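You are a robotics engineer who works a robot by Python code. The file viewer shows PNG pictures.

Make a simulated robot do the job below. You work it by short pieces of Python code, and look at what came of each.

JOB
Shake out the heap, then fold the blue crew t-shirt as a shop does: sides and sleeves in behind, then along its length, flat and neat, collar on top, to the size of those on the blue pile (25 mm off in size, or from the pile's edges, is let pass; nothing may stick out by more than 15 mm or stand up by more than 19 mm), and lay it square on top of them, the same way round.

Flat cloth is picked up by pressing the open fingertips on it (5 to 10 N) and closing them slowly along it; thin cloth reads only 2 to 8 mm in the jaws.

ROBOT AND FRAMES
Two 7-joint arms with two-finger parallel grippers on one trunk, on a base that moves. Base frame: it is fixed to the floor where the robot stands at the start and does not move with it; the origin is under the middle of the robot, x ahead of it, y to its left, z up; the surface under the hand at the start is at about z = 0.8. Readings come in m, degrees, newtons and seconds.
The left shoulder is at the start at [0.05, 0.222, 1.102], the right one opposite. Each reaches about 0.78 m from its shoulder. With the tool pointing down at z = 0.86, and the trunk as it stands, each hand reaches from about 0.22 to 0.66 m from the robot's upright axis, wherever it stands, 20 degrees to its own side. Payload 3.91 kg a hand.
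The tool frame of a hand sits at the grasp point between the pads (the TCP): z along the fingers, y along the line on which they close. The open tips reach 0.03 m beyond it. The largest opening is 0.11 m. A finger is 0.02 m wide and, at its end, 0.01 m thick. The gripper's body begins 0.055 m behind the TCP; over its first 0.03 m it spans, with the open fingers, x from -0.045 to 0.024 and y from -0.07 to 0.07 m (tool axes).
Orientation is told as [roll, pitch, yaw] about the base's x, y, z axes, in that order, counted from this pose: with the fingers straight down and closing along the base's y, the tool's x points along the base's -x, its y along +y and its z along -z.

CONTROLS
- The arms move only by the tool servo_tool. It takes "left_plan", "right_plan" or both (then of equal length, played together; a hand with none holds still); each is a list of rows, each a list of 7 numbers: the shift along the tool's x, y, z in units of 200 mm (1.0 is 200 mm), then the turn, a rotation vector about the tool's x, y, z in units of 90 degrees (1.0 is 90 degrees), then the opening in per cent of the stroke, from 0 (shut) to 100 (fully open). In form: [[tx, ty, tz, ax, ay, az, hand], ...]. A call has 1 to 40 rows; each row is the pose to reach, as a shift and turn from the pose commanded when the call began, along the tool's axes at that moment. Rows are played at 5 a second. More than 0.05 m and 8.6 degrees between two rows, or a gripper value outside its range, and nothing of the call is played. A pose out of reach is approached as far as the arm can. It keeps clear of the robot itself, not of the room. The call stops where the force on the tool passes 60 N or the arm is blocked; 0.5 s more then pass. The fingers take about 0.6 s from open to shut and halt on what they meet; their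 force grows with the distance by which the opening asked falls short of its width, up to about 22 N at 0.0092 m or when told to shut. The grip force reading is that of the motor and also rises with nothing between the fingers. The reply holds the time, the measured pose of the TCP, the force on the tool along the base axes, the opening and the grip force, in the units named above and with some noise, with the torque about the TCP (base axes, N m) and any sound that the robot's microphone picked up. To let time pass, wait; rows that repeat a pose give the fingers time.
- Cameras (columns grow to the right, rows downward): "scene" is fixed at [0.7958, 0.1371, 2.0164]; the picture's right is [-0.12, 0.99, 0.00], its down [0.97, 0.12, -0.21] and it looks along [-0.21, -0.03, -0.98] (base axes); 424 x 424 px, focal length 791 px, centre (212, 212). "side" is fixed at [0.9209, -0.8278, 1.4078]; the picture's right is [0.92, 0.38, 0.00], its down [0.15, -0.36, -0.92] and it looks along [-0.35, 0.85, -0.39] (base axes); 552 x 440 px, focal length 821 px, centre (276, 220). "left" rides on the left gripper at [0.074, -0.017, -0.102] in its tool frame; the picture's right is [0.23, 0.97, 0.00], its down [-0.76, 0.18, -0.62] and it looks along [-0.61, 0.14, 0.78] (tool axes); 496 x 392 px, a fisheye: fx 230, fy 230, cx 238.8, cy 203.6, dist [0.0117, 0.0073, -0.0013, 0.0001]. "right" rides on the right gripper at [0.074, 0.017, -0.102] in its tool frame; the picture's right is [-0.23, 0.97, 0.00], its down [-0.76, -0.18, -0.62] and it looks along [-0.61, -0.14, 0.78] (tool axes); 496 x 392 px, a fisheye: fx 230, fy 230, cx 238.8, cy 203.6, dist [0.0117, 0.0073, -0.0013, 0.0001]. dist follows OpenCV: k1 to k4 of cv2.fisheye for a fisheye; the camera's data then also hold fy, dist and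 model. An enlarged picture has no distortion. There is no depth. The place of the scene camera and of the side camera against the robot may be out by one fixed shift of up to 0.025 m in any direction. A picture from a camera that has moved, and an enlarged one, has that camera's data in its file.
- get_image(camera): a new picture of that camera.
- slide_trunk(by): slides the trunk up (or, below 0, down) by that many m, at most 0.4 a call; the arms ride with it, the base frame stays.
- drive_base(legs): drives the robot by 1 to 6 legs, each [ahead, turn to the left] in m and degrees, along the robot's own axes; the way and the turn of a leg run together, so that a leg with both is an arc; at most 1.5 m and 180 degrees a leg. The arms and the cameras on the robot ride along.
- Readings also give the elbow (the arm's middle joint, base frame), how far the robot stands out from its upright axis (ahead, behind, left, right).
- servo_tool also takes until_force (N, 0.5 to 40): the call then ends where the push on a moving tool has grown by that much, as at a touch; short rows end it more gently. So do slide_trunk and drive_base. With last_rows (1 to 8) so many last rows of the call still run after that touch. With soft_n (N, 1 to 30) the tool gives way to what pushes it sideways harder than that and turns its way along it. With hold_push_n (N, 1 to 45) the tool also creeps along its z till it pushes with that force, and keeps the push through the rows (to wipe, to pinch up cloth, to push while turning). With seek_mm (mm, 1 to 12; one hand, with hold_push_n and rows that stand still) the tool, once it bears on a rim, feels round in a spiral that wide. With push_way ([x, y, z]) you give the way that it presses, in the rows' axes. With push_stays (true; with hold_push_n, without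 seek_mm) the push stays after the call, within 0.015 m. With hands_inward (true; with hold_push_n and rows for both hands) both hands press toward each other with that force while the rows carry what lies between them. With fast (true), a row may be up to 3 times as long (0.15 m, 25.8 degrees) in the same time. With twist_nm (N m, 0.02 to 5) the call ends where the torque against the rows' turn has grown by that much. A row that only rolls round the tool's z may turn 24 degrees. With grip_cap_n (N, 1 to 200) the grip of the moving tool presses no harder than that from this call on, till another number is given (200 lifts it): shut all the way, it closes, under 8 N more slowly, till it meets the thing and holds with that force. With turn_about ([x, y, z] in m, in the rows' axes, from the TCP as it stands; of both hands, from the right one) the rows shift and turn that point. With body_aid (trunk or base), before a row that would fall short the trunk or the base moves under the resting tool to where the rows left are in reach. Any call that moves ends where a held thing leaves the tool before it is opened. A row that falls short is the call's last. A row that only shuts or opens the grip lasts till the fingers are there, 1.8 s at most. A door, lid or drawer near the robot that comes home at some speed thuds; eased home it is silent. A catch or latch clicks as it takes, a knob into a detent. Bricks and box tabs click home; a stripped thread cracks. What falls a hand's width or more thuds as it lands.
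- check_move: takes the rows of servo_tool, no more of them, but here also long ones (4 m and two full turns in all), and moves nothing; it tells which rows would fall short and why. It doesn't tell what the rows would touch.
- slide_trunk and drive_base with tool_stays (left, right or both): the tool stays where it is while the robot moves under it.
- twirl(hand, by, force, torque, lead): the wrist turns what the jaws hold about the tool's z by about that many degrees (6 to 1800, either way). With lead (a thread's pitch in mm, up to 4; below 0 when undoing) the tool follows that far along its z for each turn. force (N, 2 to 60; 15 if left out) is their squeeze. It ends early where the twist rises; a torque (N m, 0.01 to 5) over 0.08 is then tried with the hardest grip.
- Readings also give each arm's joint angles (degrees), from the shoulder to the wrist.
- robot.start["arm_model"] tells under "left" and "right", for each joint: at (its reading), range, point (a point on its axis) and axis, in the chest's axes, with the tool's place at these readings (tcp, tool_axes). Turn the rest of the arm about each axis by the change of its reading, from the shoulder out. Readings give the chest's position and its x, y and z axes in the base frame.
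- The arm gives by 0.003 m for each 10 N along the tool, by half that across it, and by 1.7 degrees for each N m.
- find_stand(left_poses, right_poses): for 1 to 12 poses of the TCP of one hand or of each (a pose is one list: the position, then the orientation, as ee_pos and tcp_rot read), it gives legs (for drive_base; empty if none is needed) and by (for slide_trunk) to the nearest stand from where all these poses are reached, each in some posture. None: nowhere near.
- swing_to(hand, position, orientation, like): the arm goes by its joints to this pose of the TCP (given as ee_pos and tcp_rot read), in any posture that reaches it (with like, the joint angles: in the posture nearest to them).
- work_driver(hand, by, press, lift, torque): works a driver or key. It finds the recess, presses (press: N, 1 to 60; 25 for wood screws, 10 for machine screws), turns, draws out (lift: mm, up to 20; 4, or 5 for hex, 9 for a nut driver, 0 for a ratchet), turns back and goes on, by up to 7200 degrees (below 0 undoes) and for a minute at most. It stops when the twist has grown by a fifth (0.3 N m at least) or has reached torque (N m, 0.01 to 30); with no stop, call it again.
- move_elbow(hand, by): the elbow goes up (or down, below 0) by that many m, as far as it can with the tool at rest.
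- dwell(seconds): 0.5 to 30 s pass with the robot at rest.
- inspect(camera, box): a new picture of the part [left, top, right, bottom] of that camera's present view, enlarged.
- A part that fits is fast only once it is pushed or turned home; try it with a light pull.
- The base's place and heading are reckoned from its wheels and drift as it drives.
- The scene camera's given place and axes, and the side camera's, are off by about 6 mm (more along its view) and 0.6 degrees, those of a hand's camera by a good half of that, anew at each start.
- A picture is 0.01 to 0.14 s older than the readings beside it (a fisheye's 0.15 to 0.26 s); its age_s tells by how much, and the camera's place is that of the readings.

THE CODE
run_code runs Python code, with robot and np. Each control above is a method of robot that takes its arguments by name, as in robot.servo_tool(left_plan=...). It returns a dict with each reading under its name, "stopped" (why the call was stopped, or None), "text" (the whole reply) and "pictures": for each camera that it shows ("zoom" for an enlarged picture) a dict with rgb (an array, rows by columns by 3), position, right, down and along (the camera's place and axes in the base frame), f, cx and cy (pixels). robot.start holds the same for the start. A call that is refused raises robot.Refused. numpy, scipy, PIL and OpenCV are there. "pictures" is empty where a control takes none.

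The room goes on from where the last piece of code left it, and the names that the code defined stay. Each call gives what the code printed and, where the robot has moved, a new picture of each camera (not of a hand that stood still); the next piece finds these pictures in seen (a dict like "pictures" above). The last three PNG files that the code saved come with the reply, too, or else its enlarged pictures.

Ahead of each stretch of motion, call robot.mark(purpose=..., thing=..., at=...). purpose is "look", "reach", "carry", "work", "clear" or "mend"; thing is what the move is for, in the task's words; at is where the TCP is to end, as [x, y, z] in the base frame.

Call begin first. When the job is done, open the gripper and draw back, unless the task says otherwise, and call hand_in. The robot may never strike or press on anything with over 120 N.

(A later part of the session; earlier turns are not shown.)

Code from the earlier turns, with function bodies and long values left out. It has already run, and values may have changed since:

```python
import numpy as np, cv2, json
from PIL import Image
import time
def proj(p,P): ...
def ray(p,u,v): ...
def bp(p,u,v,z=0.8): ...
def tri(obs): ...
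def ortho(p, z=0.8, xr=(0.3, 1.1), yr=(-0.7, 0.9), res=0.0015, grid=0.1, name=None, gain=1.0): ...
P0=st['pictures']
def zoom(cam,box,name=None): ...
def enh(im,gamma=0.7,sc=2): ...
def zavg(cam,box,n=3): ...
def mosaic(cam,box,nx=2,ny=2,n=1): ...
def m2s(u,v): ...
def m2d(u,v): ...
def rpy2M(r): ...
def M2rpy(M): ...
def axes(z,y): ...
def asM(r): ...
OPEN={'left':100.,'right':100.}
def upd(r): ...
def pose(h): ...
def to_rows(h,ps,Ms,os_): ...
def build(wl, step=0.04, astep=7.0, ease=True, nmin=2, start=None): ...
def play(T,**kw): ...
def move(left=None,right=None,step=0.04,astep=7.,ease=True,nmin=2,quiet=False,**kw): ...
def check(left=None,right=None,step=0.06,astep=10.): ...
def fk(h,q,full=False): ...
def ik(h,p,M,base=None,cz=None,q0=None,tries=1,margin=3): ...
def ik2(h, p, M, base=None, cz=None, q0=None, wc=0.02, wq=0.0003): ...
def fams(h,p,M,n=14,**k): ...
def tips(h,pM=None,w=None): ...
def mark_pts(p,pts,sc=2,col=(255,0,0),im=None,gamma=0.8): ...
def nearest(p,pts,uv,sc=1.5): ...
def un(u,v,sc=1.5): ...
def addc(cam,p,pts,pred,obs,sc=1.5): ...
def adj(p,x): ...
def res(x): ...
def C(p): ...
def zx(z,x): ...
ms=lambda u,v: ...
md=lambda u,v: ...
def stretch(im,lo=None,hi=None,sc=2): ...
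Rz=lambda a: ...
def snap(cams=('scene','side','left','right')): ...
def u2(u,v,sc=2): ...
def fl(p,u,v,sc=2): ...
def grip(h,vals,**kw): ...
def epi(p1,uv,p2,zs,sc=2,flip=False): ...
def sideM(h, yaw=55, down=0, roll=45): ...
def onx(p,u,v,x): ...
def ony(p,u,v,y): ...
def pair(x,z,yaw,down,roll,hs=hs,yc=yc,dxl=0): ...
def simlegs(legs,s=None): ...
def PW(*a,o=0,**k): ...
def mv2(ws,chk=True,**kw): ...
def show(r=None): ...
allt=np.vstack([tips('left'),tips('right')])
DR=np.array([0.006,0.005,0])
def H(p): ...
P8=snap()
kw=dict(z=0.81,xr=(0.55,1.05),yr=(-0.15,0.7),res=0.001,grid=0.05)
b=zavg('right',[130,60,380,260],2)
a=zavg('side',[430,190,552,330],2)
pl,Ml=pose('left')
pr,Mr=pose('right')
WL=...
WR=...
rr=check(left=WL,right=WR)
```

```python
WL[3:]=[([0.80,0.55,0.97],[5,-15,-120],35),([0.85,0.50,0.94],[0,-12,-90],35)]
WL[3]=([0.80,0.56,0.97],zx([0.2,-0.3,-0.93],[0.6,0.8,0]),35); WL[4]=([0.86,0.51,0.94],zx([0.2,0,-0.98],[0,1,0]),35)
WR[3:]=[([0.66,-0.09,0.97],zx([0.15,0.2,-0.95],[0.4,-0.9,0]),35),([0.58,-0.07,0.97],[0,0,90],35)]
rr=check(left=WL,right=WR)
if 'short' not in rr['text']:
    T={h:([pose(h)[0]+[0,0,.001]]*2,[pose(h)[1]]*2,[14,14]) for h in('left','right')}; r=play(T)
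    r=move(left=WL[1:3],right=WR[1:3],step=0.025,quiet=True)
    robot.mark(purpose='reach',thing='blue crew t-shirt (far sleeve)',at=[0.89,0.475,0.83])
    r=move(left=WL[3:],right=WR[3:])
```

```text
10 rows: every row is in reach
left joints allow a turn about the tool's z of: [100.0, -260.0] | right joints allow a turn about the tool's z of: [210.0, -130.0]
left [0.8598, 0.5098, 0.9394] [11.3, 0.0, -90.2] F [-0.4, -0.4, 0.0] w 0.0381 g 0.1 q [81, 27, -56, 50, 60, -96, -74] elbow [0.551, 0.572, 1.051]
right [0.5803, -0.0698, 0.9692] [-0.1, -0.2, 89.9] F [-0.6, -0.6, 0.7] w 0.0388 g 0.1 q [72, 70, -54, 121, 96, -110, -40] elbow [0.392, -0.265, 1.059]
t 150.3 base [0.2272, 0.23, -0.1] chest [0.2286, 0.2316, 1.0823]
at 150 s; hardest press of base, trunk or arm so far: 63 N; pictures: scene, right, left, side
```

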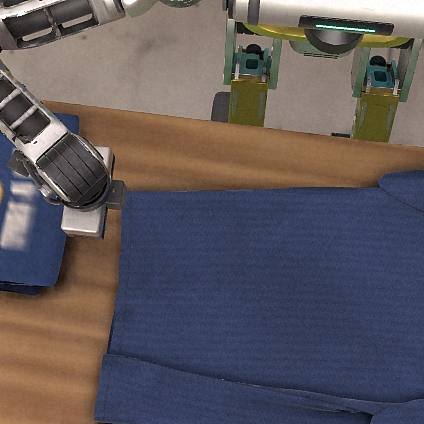

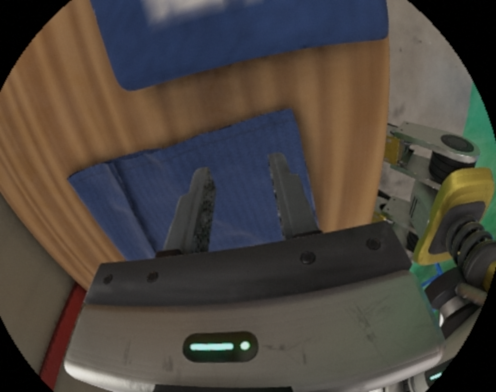

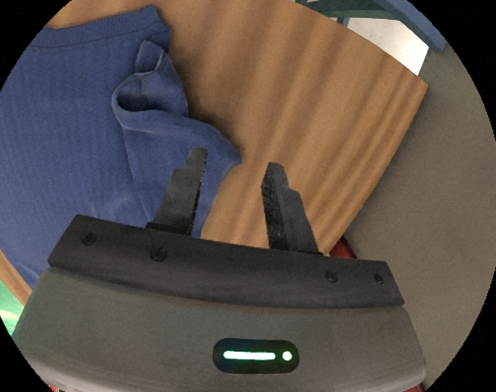

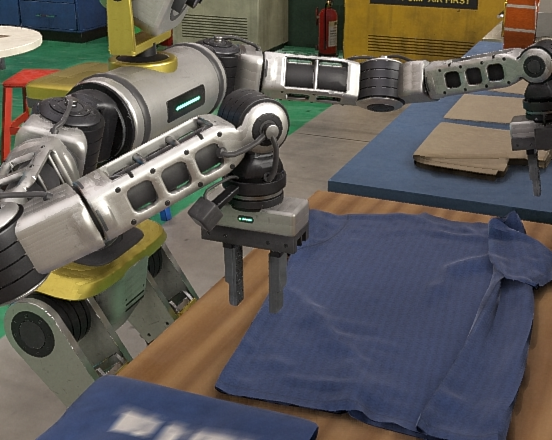

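```python
P9=snap()
kw=dict(z=0.808,xr=(0.38,1.0),yr=(-0.15,0.7),res=0.001,grid=0.05)
dz=C(zavg('side',[270,190,552,330],2)); b=ortho(P9['side'],gain=1.4,**kw); b2=ortho(dz,gain=1.4,**kw); m=b2.sum(2)>250; b[m]=b2[m]
Image.fromarray(np.vstack([np.hstack([ortho(P9['scene'],gain=1.4,**kw),b]),np.hstack([ortho(H(P9['right']),gain=1.4,**kw),ortho(H(P9['left']),gain=1.4,**kw)])])).save('z2.png')
la=zavg('left',[70,0,310,240],3); Image.fromarray(enh(la['rgb']*1.4,0.8,2)).save('z1.png')
print(tri([(P9['left'],241,161),(P8['left'],329,62)]))
```

```text
(array([0.9037, 0.4569, 0.8009]), [np.float64(0.0008506163554158162), np.float64(0.0008510419893231742)])
at 150 s; hardest press of base, trunk or arm so far: 63 N; pictures: z2.png, z1.png
```

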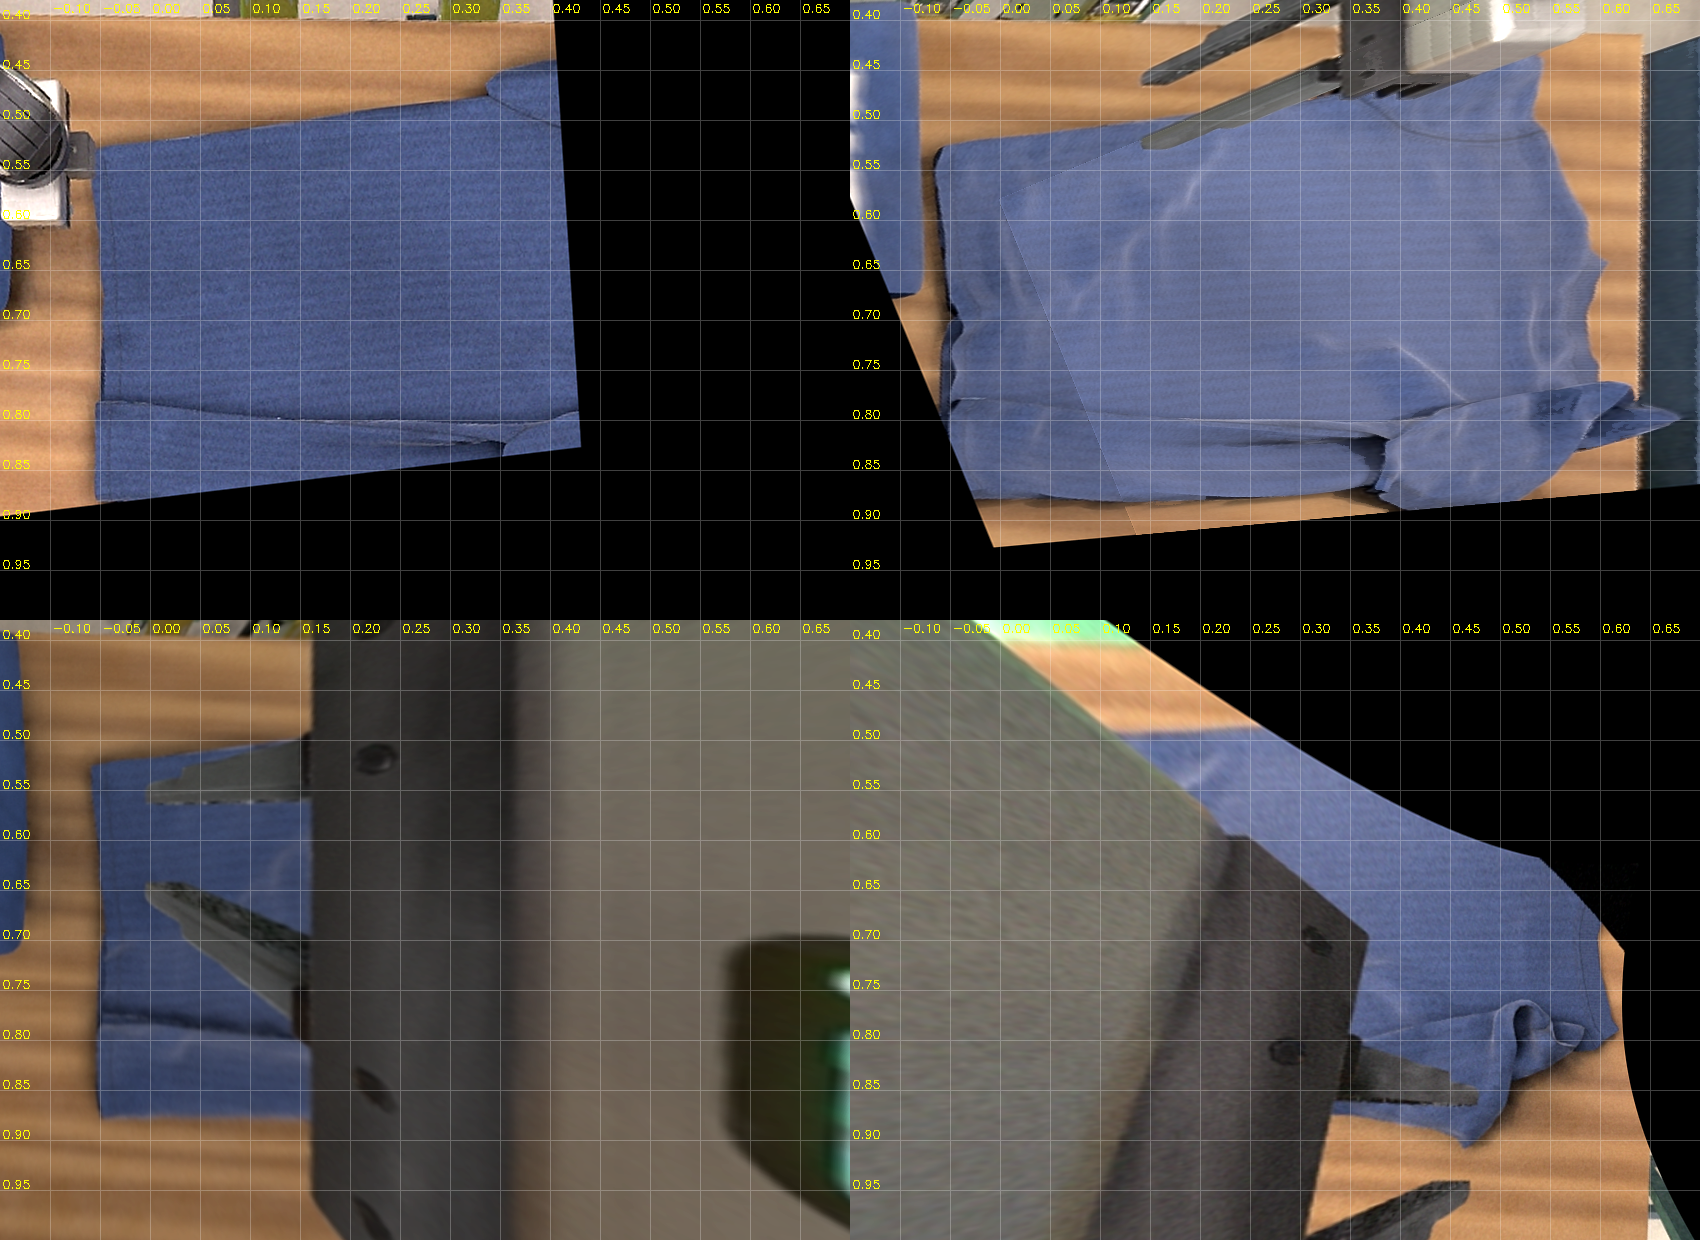

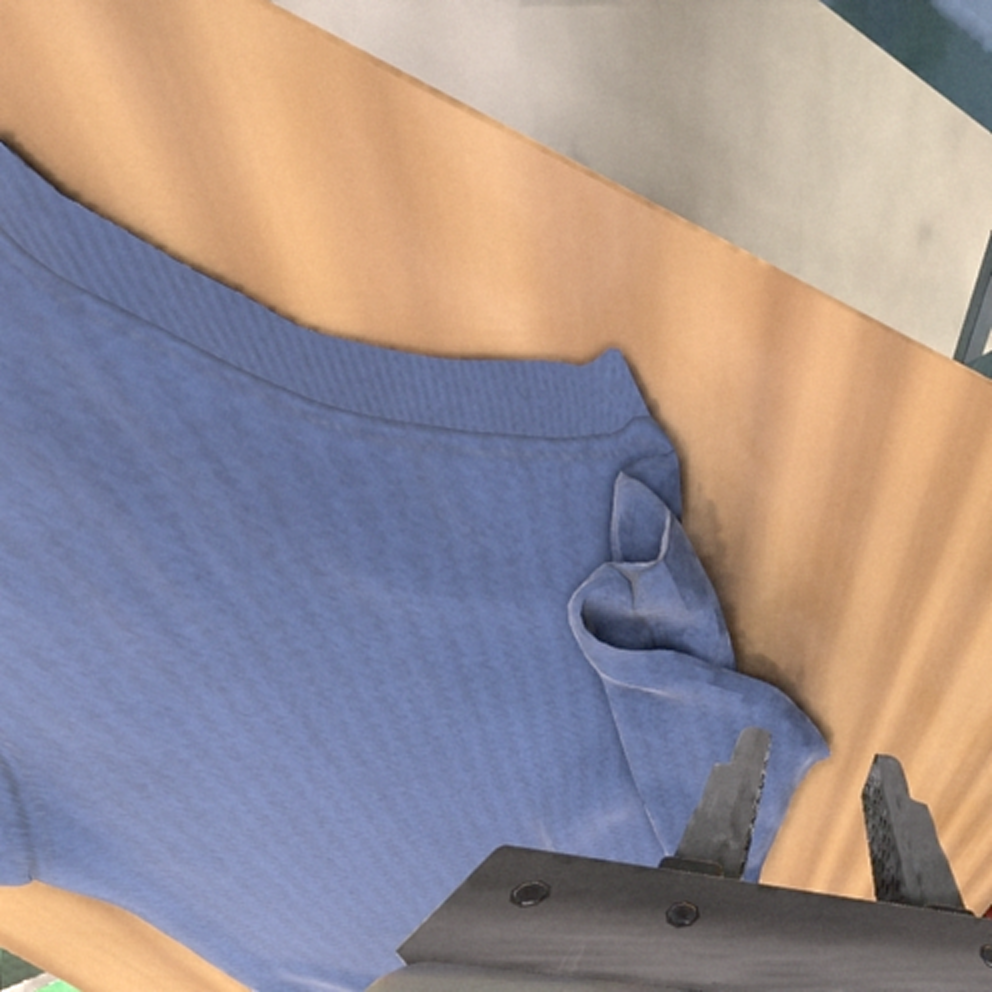

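```python
robot.mark(purpose='reach',thing='blue crew t-shirt (near hem corner and near sleeve)',at=[0.42,0.44,0.83])
r=upd(robot.drive_base(legs=[[-0.10,0]])); show(r)
WL=[([0.43,0.47,0.93],[0,0,-90],35)]; WR=[([0.535,-0.05,0.90],[0,0,90],35)]
rr=check(left=WL,right=WR)
if 'short' not in rr['text']: r=move(left=WL,right=WR)
```

```text
left [0.7598, 0.5119, 0.9393] [11.3, -0.1, -90.0] F [-1.1, -0.3, 0.1] w 0.0381 g 0.1 q [81, 27, -56, 50, 60, -96, -74] elbow [0.451, 0.574, 1.051]
right [0.4822, -0.0692, 0.9694] [-0.1, -0.3, 90.2] F [-0.7, -0.4, -0.3] w 0.0388 g 0.0 q [72, 70, -54, 121, 96, -110, -40] elbow [0.295, -0.265, 1.059]
t 151.7 base [0.1322, 0.234, 0.1] chest [0.1296, 0.2312, 1.0823]
6 rows: every row is in reach
left joints allow a turn about the tool's z of: [150.0, -190.0] | right joints allow a turn about the tool's z of: [210.0, -130.0]
left [0.4304, 0.4704, 0.9301] [0.0, 0.1, -90.0] F [-0.9, -0.7, 0.6] w 0.0381 g 0.1 q [68, 66, -57, 136, 94, -105, -22] elbow [0.308, 0.72, 1.043]
right [0.5342, -0.05, 0.8998] [0.0, 0.2, 90.1] F [-0.9, 0.4, -0.2] w 0.0388 g 0.2 q [66, 61, -60, 112, 83, -103, -43] elbow [0.329, -0.243, 1.0281]
t 154.6 base [0.1317, 0.234, 0.1] chest [0.1293, 0.2313, 1.0823]
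at 155 s; hardest press of base, trunk or arm so far: 63 N; pictures: scene, right, left, side
```

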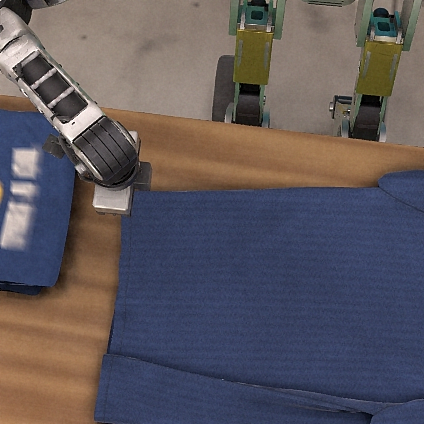

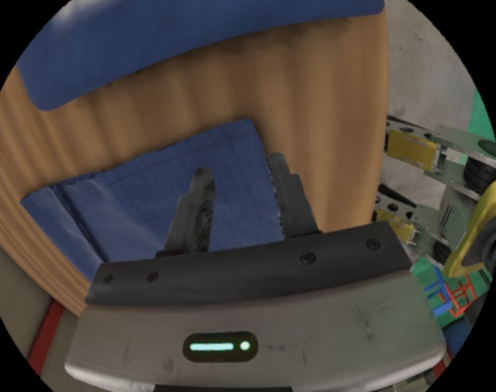

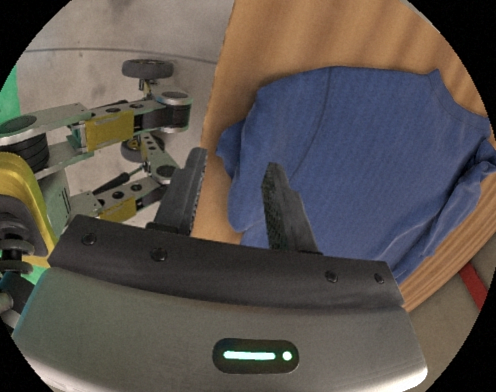

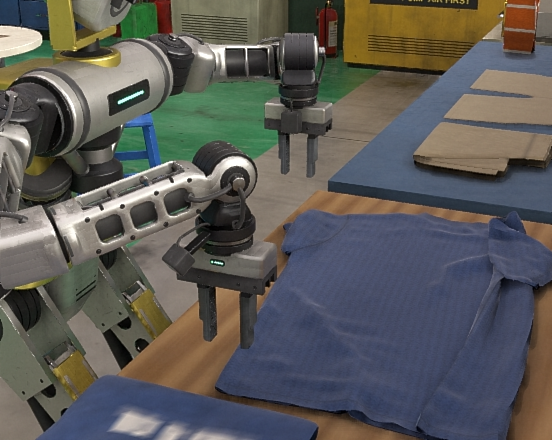

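```python
P10=snap()
la=zavg('left',[190,60,340,250],3); ra=zavg('right',[170,90,320,240],2)
Image.fromarray(enh(la['rgb']*1.3,0.8,2)).save('z1.png')
kw=dict(z=0.805,res=0.0005,grid=0.025)
Image.fromarray(np.hstack([ortho(P10['left'],gain=1.3,xr=(0.36,0.66),yr=(0.3,0.63),**kw),ortho(P10['right'],gain=1.3,xr=(0.40,0.70),yr=(-0.16,0.06),**kw)])).save('z2.png')
allt=np.vstack([tips('left'),tips('right')])
a=C(zoom('side',[255,140,345,260])); b=C(zoom('side',[190,300,280,400]))
Image.fromarray(np.hstack([mark_pts(a,allt,1.5),mark_pts(b,allt,1.5)])).save('z3.png'); print(a['f'],b['f'])
```

```text
Traceback (most recent call last):
  File "code61", line 6, in <module>
    Image.fromarray(np.hstack([ortho(P10['left'],gain=1.3,xr=(0.36,0.66),yr=(0.3,0.63),**kw),ortho(P10['right'],gain=1.3,xr=(0.40,0.70),yr=(-0.16,0.06),**kw)])).save('z2.png')
                    ~~~~~~~~~^^^^^^^^^^^^^^^^^^^^^^^^^^^^^^^^^^^^^^^^^^^^^^^^^^^^^^^^^^^^^^^^^^^^^^^^^^^^^^^^^^^^^^^^^^^^^^^^^^^^^^^^^^^^^^^^^^^^^^^^^^^^^^^^^^
ValueError: all the input array dimensions except for the concatenation axis must match exactly, but along dimension 0, the array at index 0 has size 601 and the array at index 1 has size 600
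at 155 s; hardest press of base, trunk or arm so far: 63 N; pictures: z1.png
```

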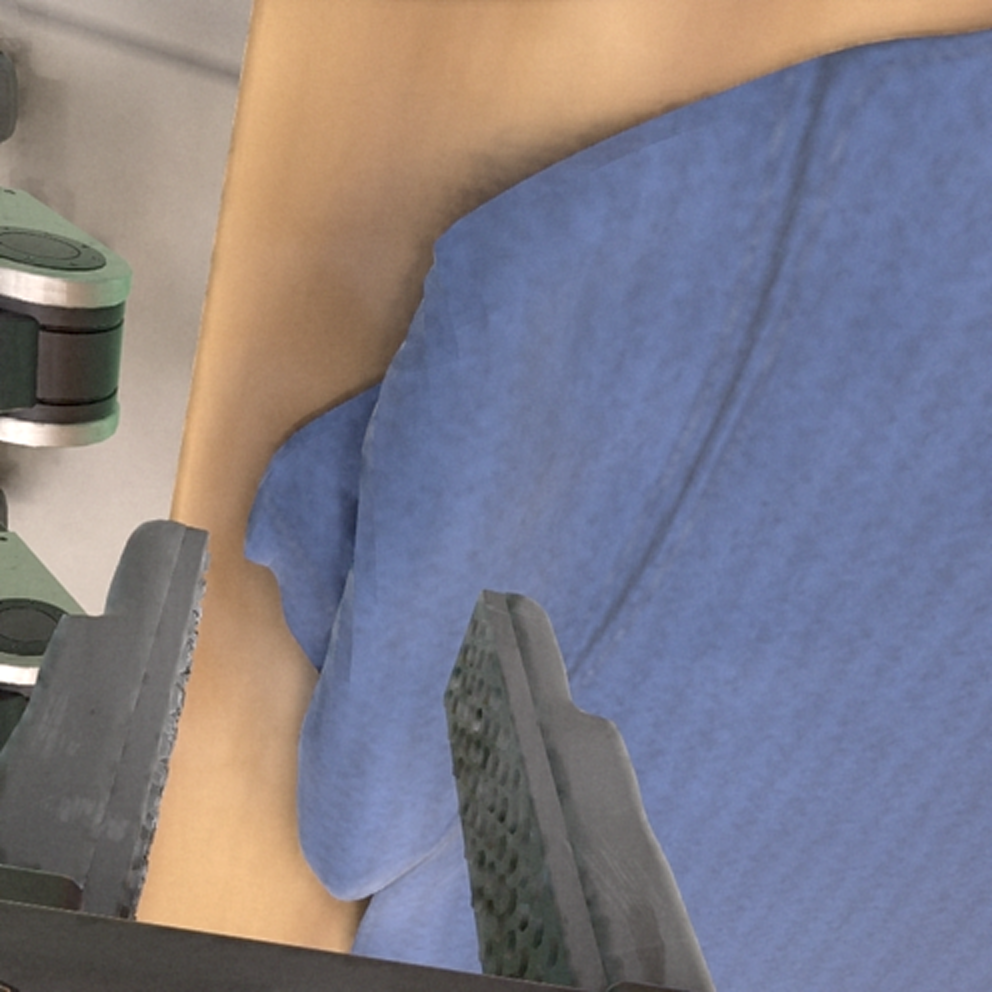

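```python
def hs_(*ims):
    h=max(i.shape[0] for i in ims); return np.hstack([np.pad(i,((0,h-i.shape[0]),(0,4),(0,0))) for i in ims])
def vs_(*ims):
    w=max(i.shape[1] for i in ims); return np.vstack([np.pad(i,((0,4),(0,w-i.shape[1]),(0,0))) for i in ims])
def sv(im,n): Image.fromarray(im).save(n)
sv(hs_(ortho(P10['left'],gain=1.3,xr=(0.36,0.66),yr=(0.3,0.63),**kw),ortho(P10['right'],gain=1.3,xr=(0.40,0.70),yr=(-0.16,0.06),**kw)),'z2.png')
allt=np.vstack([tips('left'),tips('right')])+DR
a=C(zoom('side',[255,140,345,260])); b=C(zoom('side',[190,300,280,400]))
sv(hs_(mark_pts(a,allt,1.5),mark_pts(b,allt,1.5)),'z3.png'); print(a['f'],b['f'])
```

```text
3010.5 3612.6
at 155 s; hardest press of base, trunk or arm so far: 63 N; pictures: z2.png, z3.png
```

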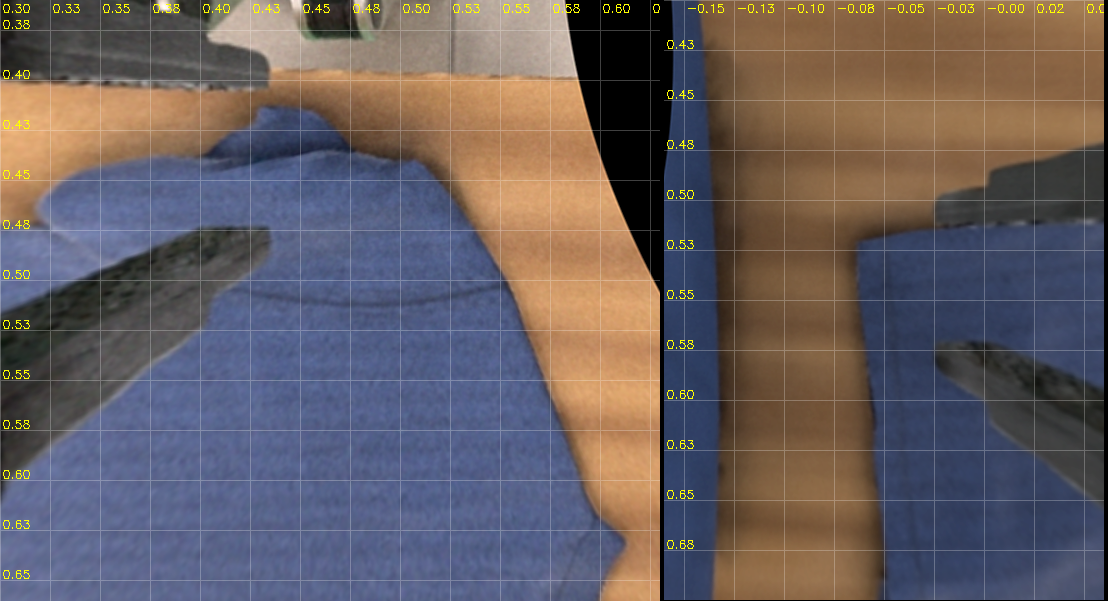

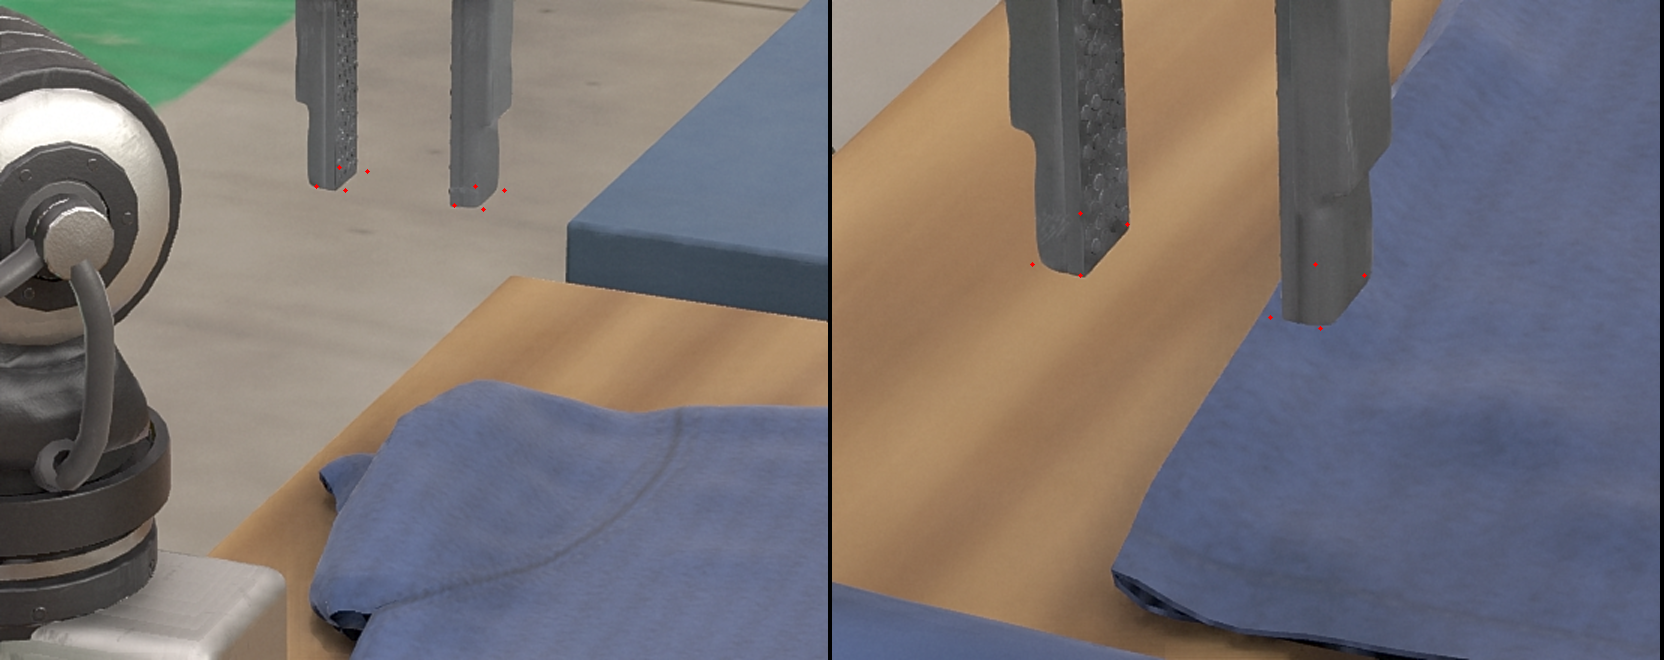

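```python
def tiltM(h,t): return zx([np.sin(np.radians(t)),0,-np.cos(np.radians(t))],[0,1 if h=='left' else -1,0])
WL=[([0.412,0.447,0.87],tiltM('left',5),21),([0.414,0.445,0.840],tiltM('left',5),21)]
WR=[([0.526,-0.046,0.865],tiltM('right',5),32),([0.527,-0.046,0.840],tiltM('right',5),32)]
rr=check(left=WL,right=WR)
if 'short' not in rr['text']:
    r=move(left=WL,right=WR,step=0.025,quiet=True)
    T={h:([pose(h)[0]]*4,[pose(h)[1]]*4,[OPEN[h]]*4) for h in('left','right')}; r=play(T,hold_push_n=6); show(r)
    la=zavg('left',[170,100,320,250],1); ra=zavg('right',[170,100,320,250],1); sv(hs_(enh(la['rgb']*1.3,0.8,1.5),enh(ra['rgb']*1.3,0.8,1.5)),'z1.png')
```

```text
2 rows: every row is in reach
left joints allow a turn about the tool's z of: [160.0, -200.0] | right joints allow a turn about the tool's z of: [220.0, -130.0]
left [0.4139, 0.4451, 0.8342] [5.0, 0.1, -89.9] F [-0.9, 0.4, 0.9] w 0.0231 g 0.0 q [54, 65, -68, 142, 68, -94, -16] elbow [0.299, 0.715, 1.005]
right [0.5284, -0.0454, 0.8324] [-5.0, -0.3, 89.8] F [-1.6, 1.1, 2.1] w 0.0357 g 0.2 q [57, 64, -63, 116, 73, -90, -41] elbow [0.308, -0.25, 1.01]
t 157.4 base [0.1317, 0.234, 0.1] chest [0.1292, 0.2314, 1.0824]
at 157 s; hardest press of base, trunk or arm so far: 63 N; pictures: scene, right, left, side, z1.png
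```

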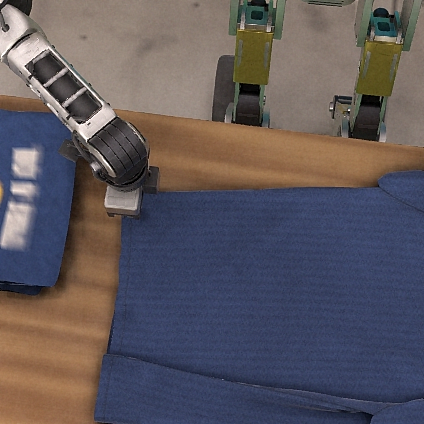

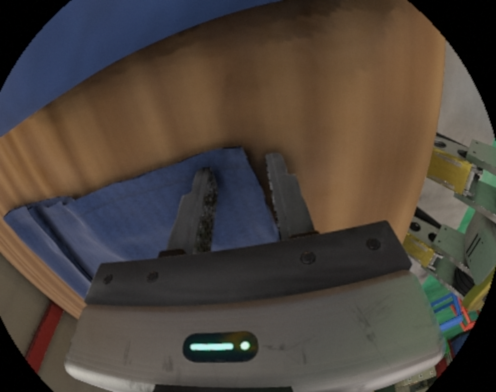

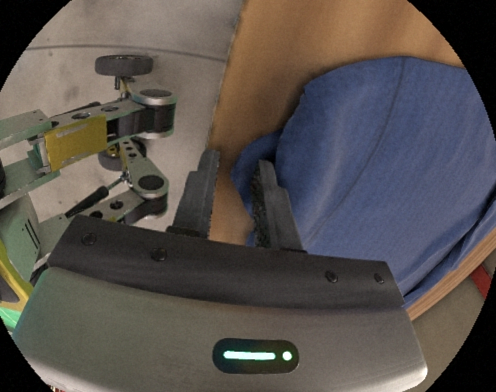

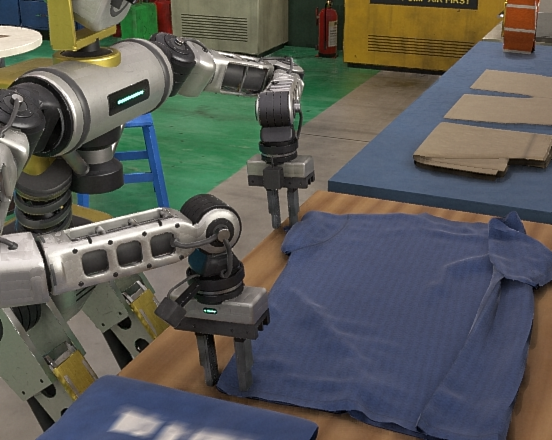

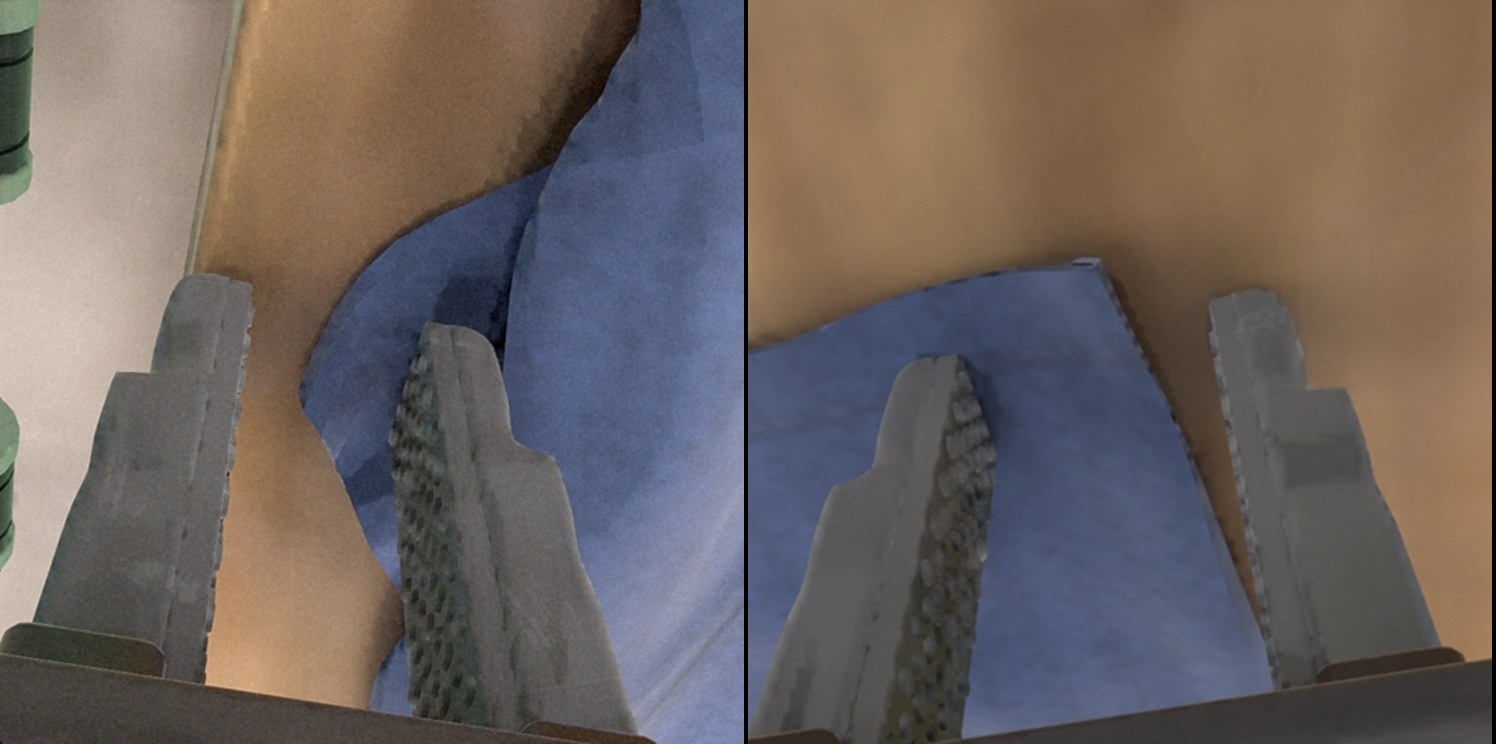

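```python
def pinch(hands,push=7,nst=4,ncl=7):
    T={}
    for h in hands:
        p,M=pose(h); o=OPEN[h]; vals=[o]*nst+list(np.linspace(o,0,ncl+1)[1:])+[0]
        T[h]=([p]*len(vals),[M]*len(vals),vals)
    r=play(T,hold_push_n=push); show(r); return r
def handzoom(name='z1.png',box=(170,100,320,250),hands=('left','right')):
    sv(hs_(*[enh(zavg(h,list(box),1)['rgb']*1.3,0.8,1.5) for h in hands]),name)
r=pinch(['left','right']); handzoom()
```

```text
left joints allow a turn about the tool's z of: [160.0, -200.0] | right joints allow a turn about the tool's z of: [220.0, -130.0]
left [0.4152, 0.4443, 0.832] [5.3, 0.0, -90.2] F [-0.8, 0.3, 7.1] w 0.002 g 22.0 q [54, 65, -68, 142, 67, -93, -17] elbow [0.299, 0.715, 1.003]
right [0.5289, -0.0462, 0.8318] [-5.6, 0.0, 89.9] F [-0.7, -0.2, 5.8] w 0.0051 g 3.8 q [57, 64, -63, 117, 72, -90, -41] elbow [0.307, -0.25, 1.01]
t 167.7 base [0.1317, 0.234, 0.1] chest [0.1288, 0.2313, 1.0824]
at 168 s; hardest press of base, trunk or arm so far: 63 N; pictures: scene, right, left, side, z1.png
```

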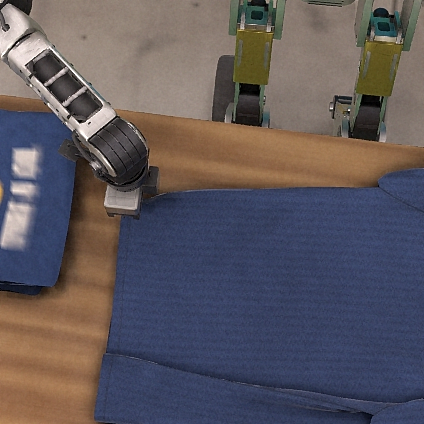

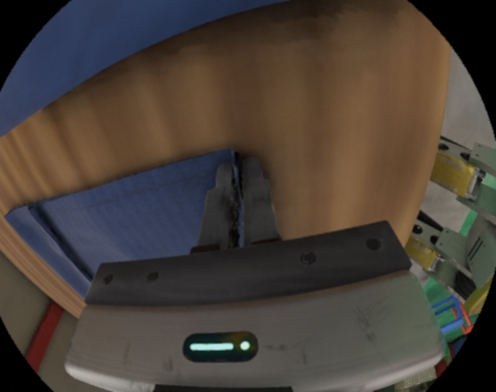

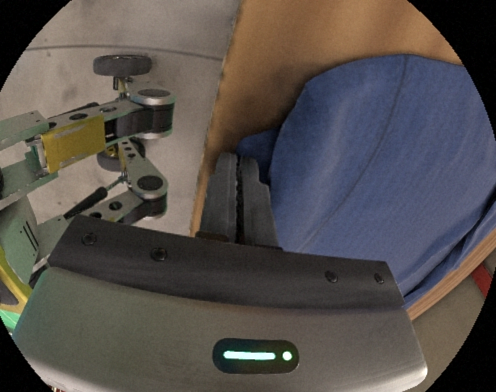

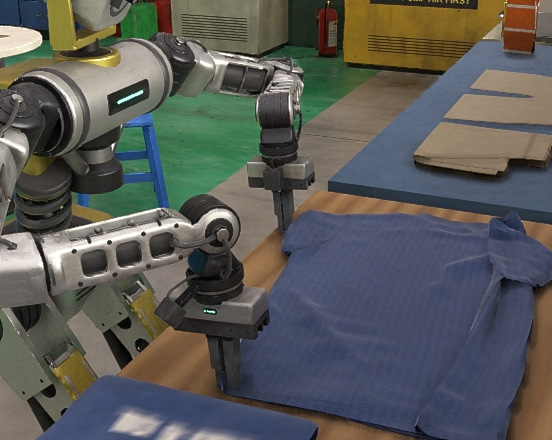

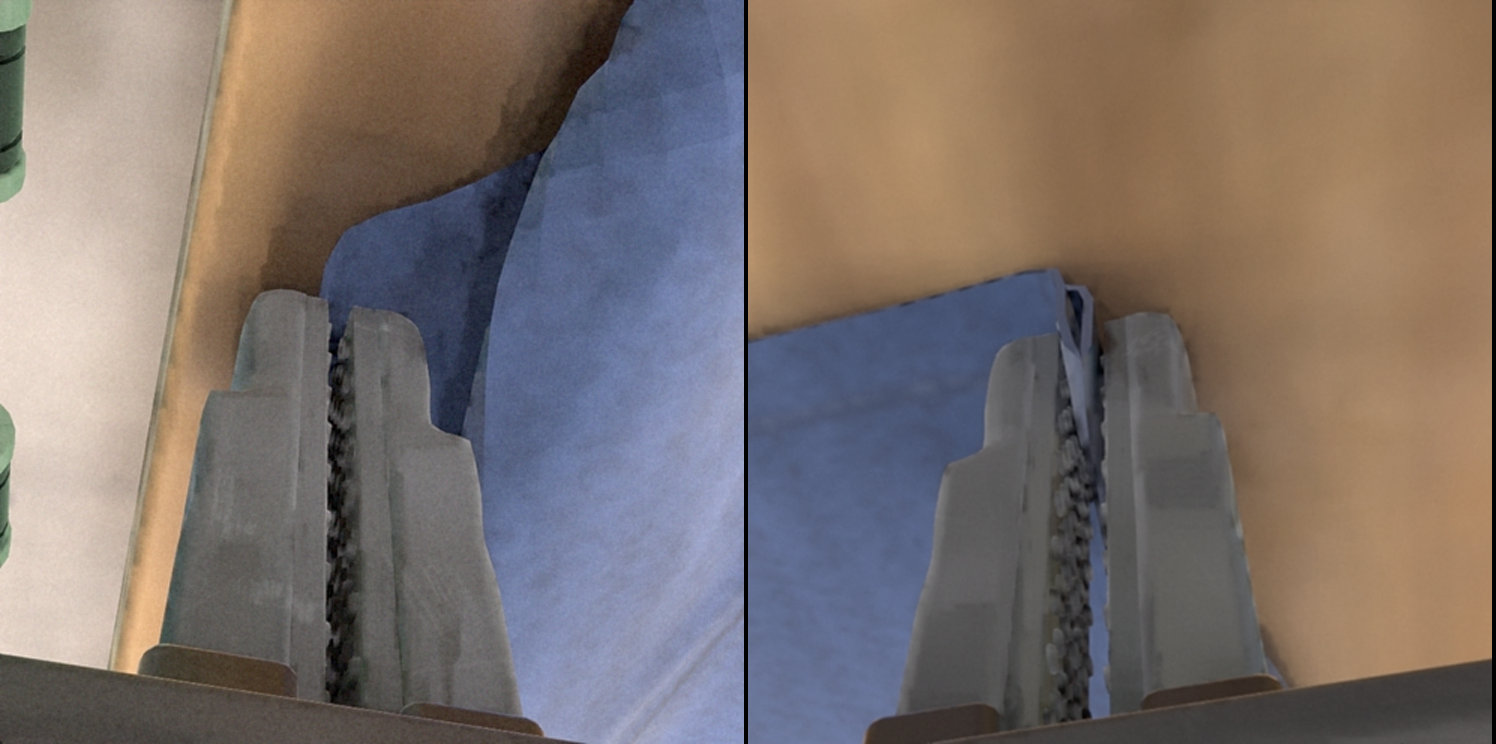

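```python
robot.mark(purpose='mend',thing='blue crew t-shirt (near sleeve tip slid under the finger: draw it out and pinch again)',at=[0.412,0.447,0.833])
p,M=pose('left')
r=play({'left':([p+[-0.004,0,0],p+[-0.008,0,0],p+[-0.011,0,0]],[M]*3,[0]*3)},hold_push_n=5); show(r)
p,M=pose('left')
r=move(left=[(p+[0,0,0.012],M,8),([0.4125,0.447,0.846],tiltM('left',3),27)],step=0.008,nmin=4)
handzoom(hands=['left'])
```

```text
left hand out of reach, approached as far as the arm can: row 3 (row 3: joint 4 at its end (1 is at the shoulder); short by 0.001 m and 0.0 degrees) | left joints allow a turn about the tool's z of: [160.0, -200.0]
left [0.4063, 0.4443, 0.832] [5.3, -0.3, -90.1] F [-1.0, -2.3, 4.8] w 0.002 g 22.0 q [53, 66, -68, 144, 67, -93, -16] elbow [0.294, 0.717, 1.005]
right [0.529, -0.0462, 0.8318] [-5.5, 0.0, 89.9] F [-0.9, -0.3, 5.9] w 0.0051 g 4.2 q [57, 64, -63, 117, 72, -90, -41] elbow [0.307, -0.25, 1.01]
t 168.8 base [0.1317, 0.234, 0.1] chest [0.1289, 0.2313, 1.0824]
left hand out of reach, approached as far as the arm can: row 2 (row 2: joint 4 at its end (1 is at the shoulder); short by 0.008 m and 0.0 degrees) | left joints allow a turn about the tool's z of: [160.0, -200.0]
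left [0.4058, 0.4442, 0.8337] [4.7, 0.1, -90.1] F [-0.6, -0.7, 1.0] w 0.0078 g 0.0 q [53, 65, -68, 144, 68, -94, -16] elbow [0.297, 0.716, 1.004]
right [0.529, -0.0462, 0.8318] [-5.5, 0.0, 89.8] F [-1.1, -0.5, 5.9] w 0.0051 g 3.7 q [57, 64, -63, 117, 72, -90, -41] elbow [0.307, -0.25, 1.009]
t 169.5 base [0.1317, 0.234, 0.1] chest [0.129, 0.2314, 1.0823]
at 170 s; hardest press of base, trunk or arm so far: 63 N; pictures: scene, left, side, z1.png
```

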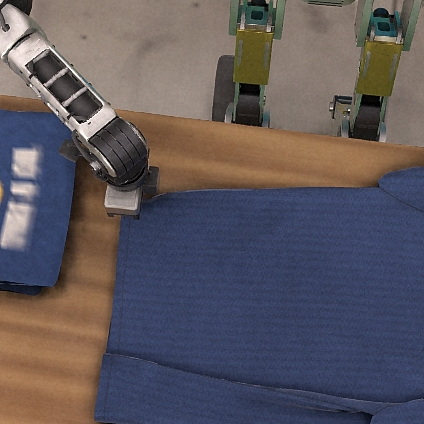

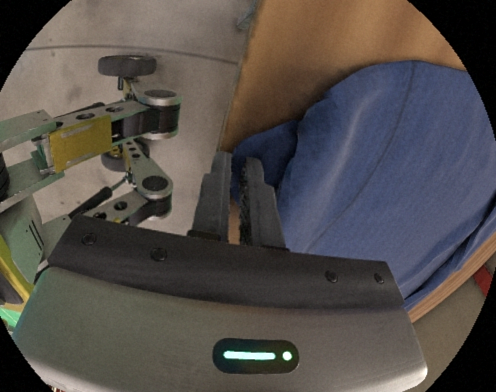

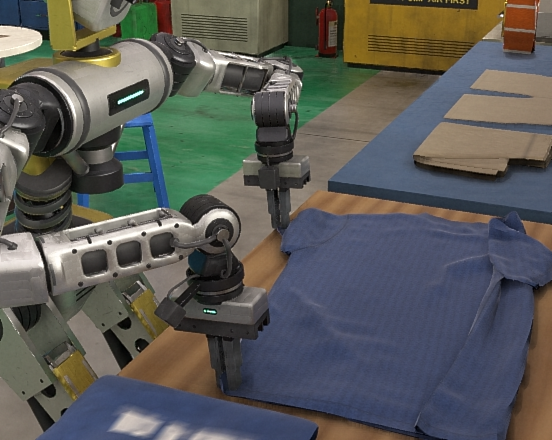

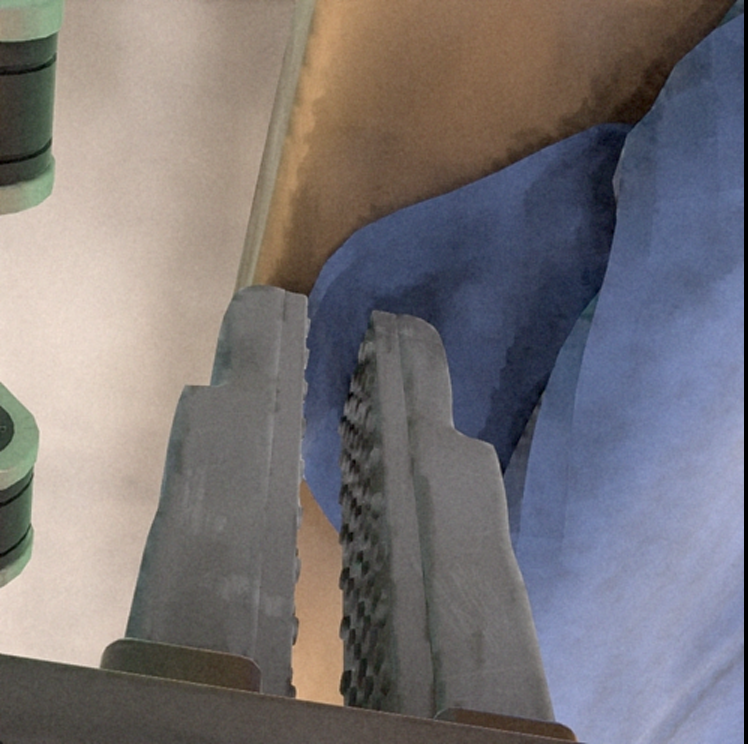

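```python
r=move(left=[([0.412,0.445,0.843],tiltM('left',2),10),([0.419,0.446,0.843],tiltM('left',0),21),([0.419,0.446,0.835],tiltM('left',0),21)],step=0.008,nmin=4,quiet=True)
r=pinch(['left'],push=7,nst=5,ncl=5); handzoom(hands=['left'])
```

```text
left joints allow a turn about the tool's z of: [150.0, -200.0]
left [0.4198, 0.4463, 0.8324] [0.4, -0.3, -89.9] F [-0.3, 0.1, 6.5] w 0.0017 g 12.8 q [54, 63, -67, 138, 73, -95, -19] elbow [0.305, 0.712, 1.002]
right [0.529, -0.0462, 0.8318] [-5.5, 0.0, 89.9] F [-1.1, -0.5, 6.2] w 0.0051 g 3.3 q [57, 64, -63, 117, 72, -90, -41] elbow [0.307, -0.25, 1.009]
t 173.8 base [0.1317, 0.234, 0.1] chest [0.1289, 0.2313, 1.0823]
at 174 s; hardest press of base, trunk or arm so far: 63 N; pictures: scene, left, side, z1.png
```

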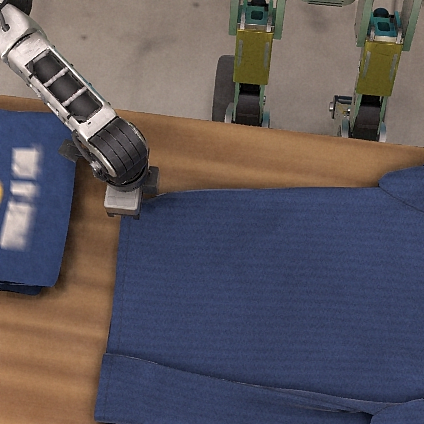

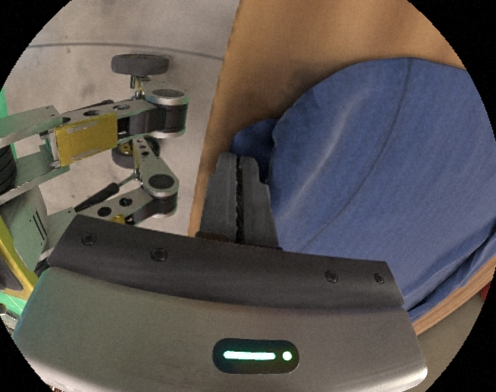

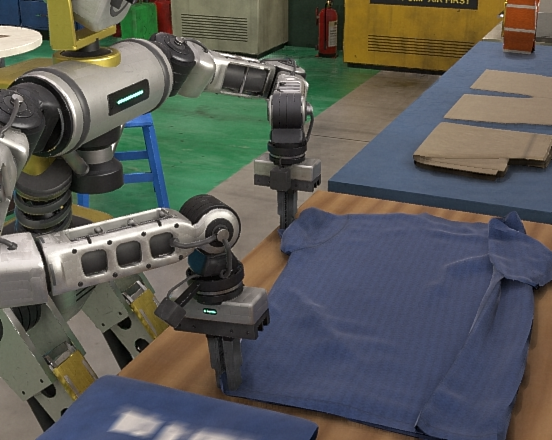

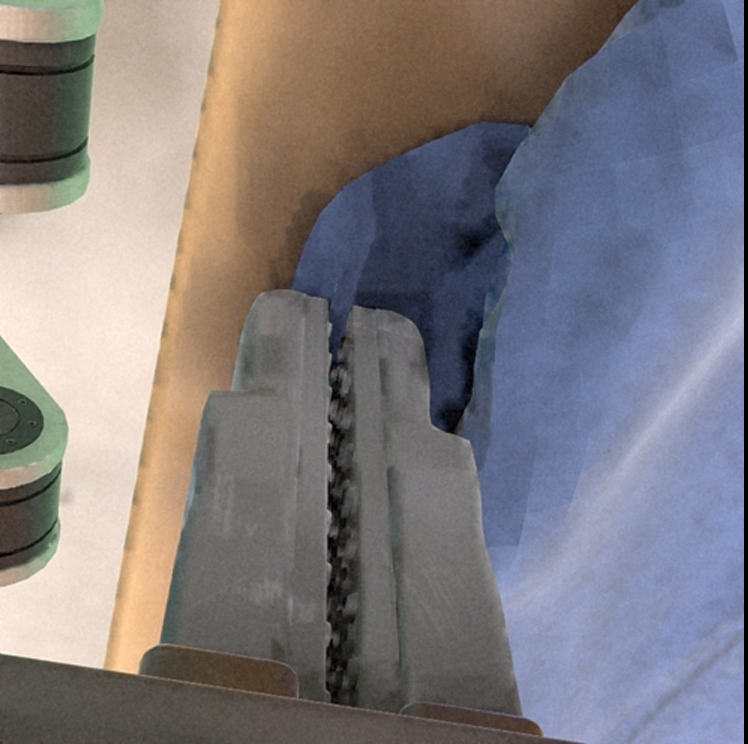

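```python
p,M=pose('left')
r=play({'left':([p+[-0.004,0,0],p+[-0.008,0,0],p+[-0.011,0,0]],[M]*3,[0]*3)},hold_push_n=5)
p,M=pose('left')
r=move(left=[([p[0]+0.001,0.447,0.8405],M,4),([0.4205,0.447,0.8405],tiltM('left',2),39)],step=0.005,nmin=5)
handzoom(hands=['left'],box=(170,90,330,250))
```

```text
left joints allow a turn about the tool's z of: [150.0, -200.0]
left [0.4197, 0.447, 0.839] [1.4, 0.3, -89.9] F [-2.2, -0.6, 0.0] w 0.0432 g 0.0 q [55, 63, -66, 139, 73, -96, -19] elbow [0.306, 0.712, 1.004]
right [0.529, -0.0461, 0.8318] [-5.5, 0.0, 89.8] F [-1.1, -0.6, 5.9] w 0.0051 g 3.8 q [57, 64, -63, 117, 72, -90, -41] elbow [0.307, -0.25, 1.01]
t 176.3 base [0.1317, 0.234, 0.1] chest [0.129, 0.2314, 1.0823]
at 176 s; hardest press of base, trunk or arm so far: 63 N; pictures: scene, left, side, z1.png
```

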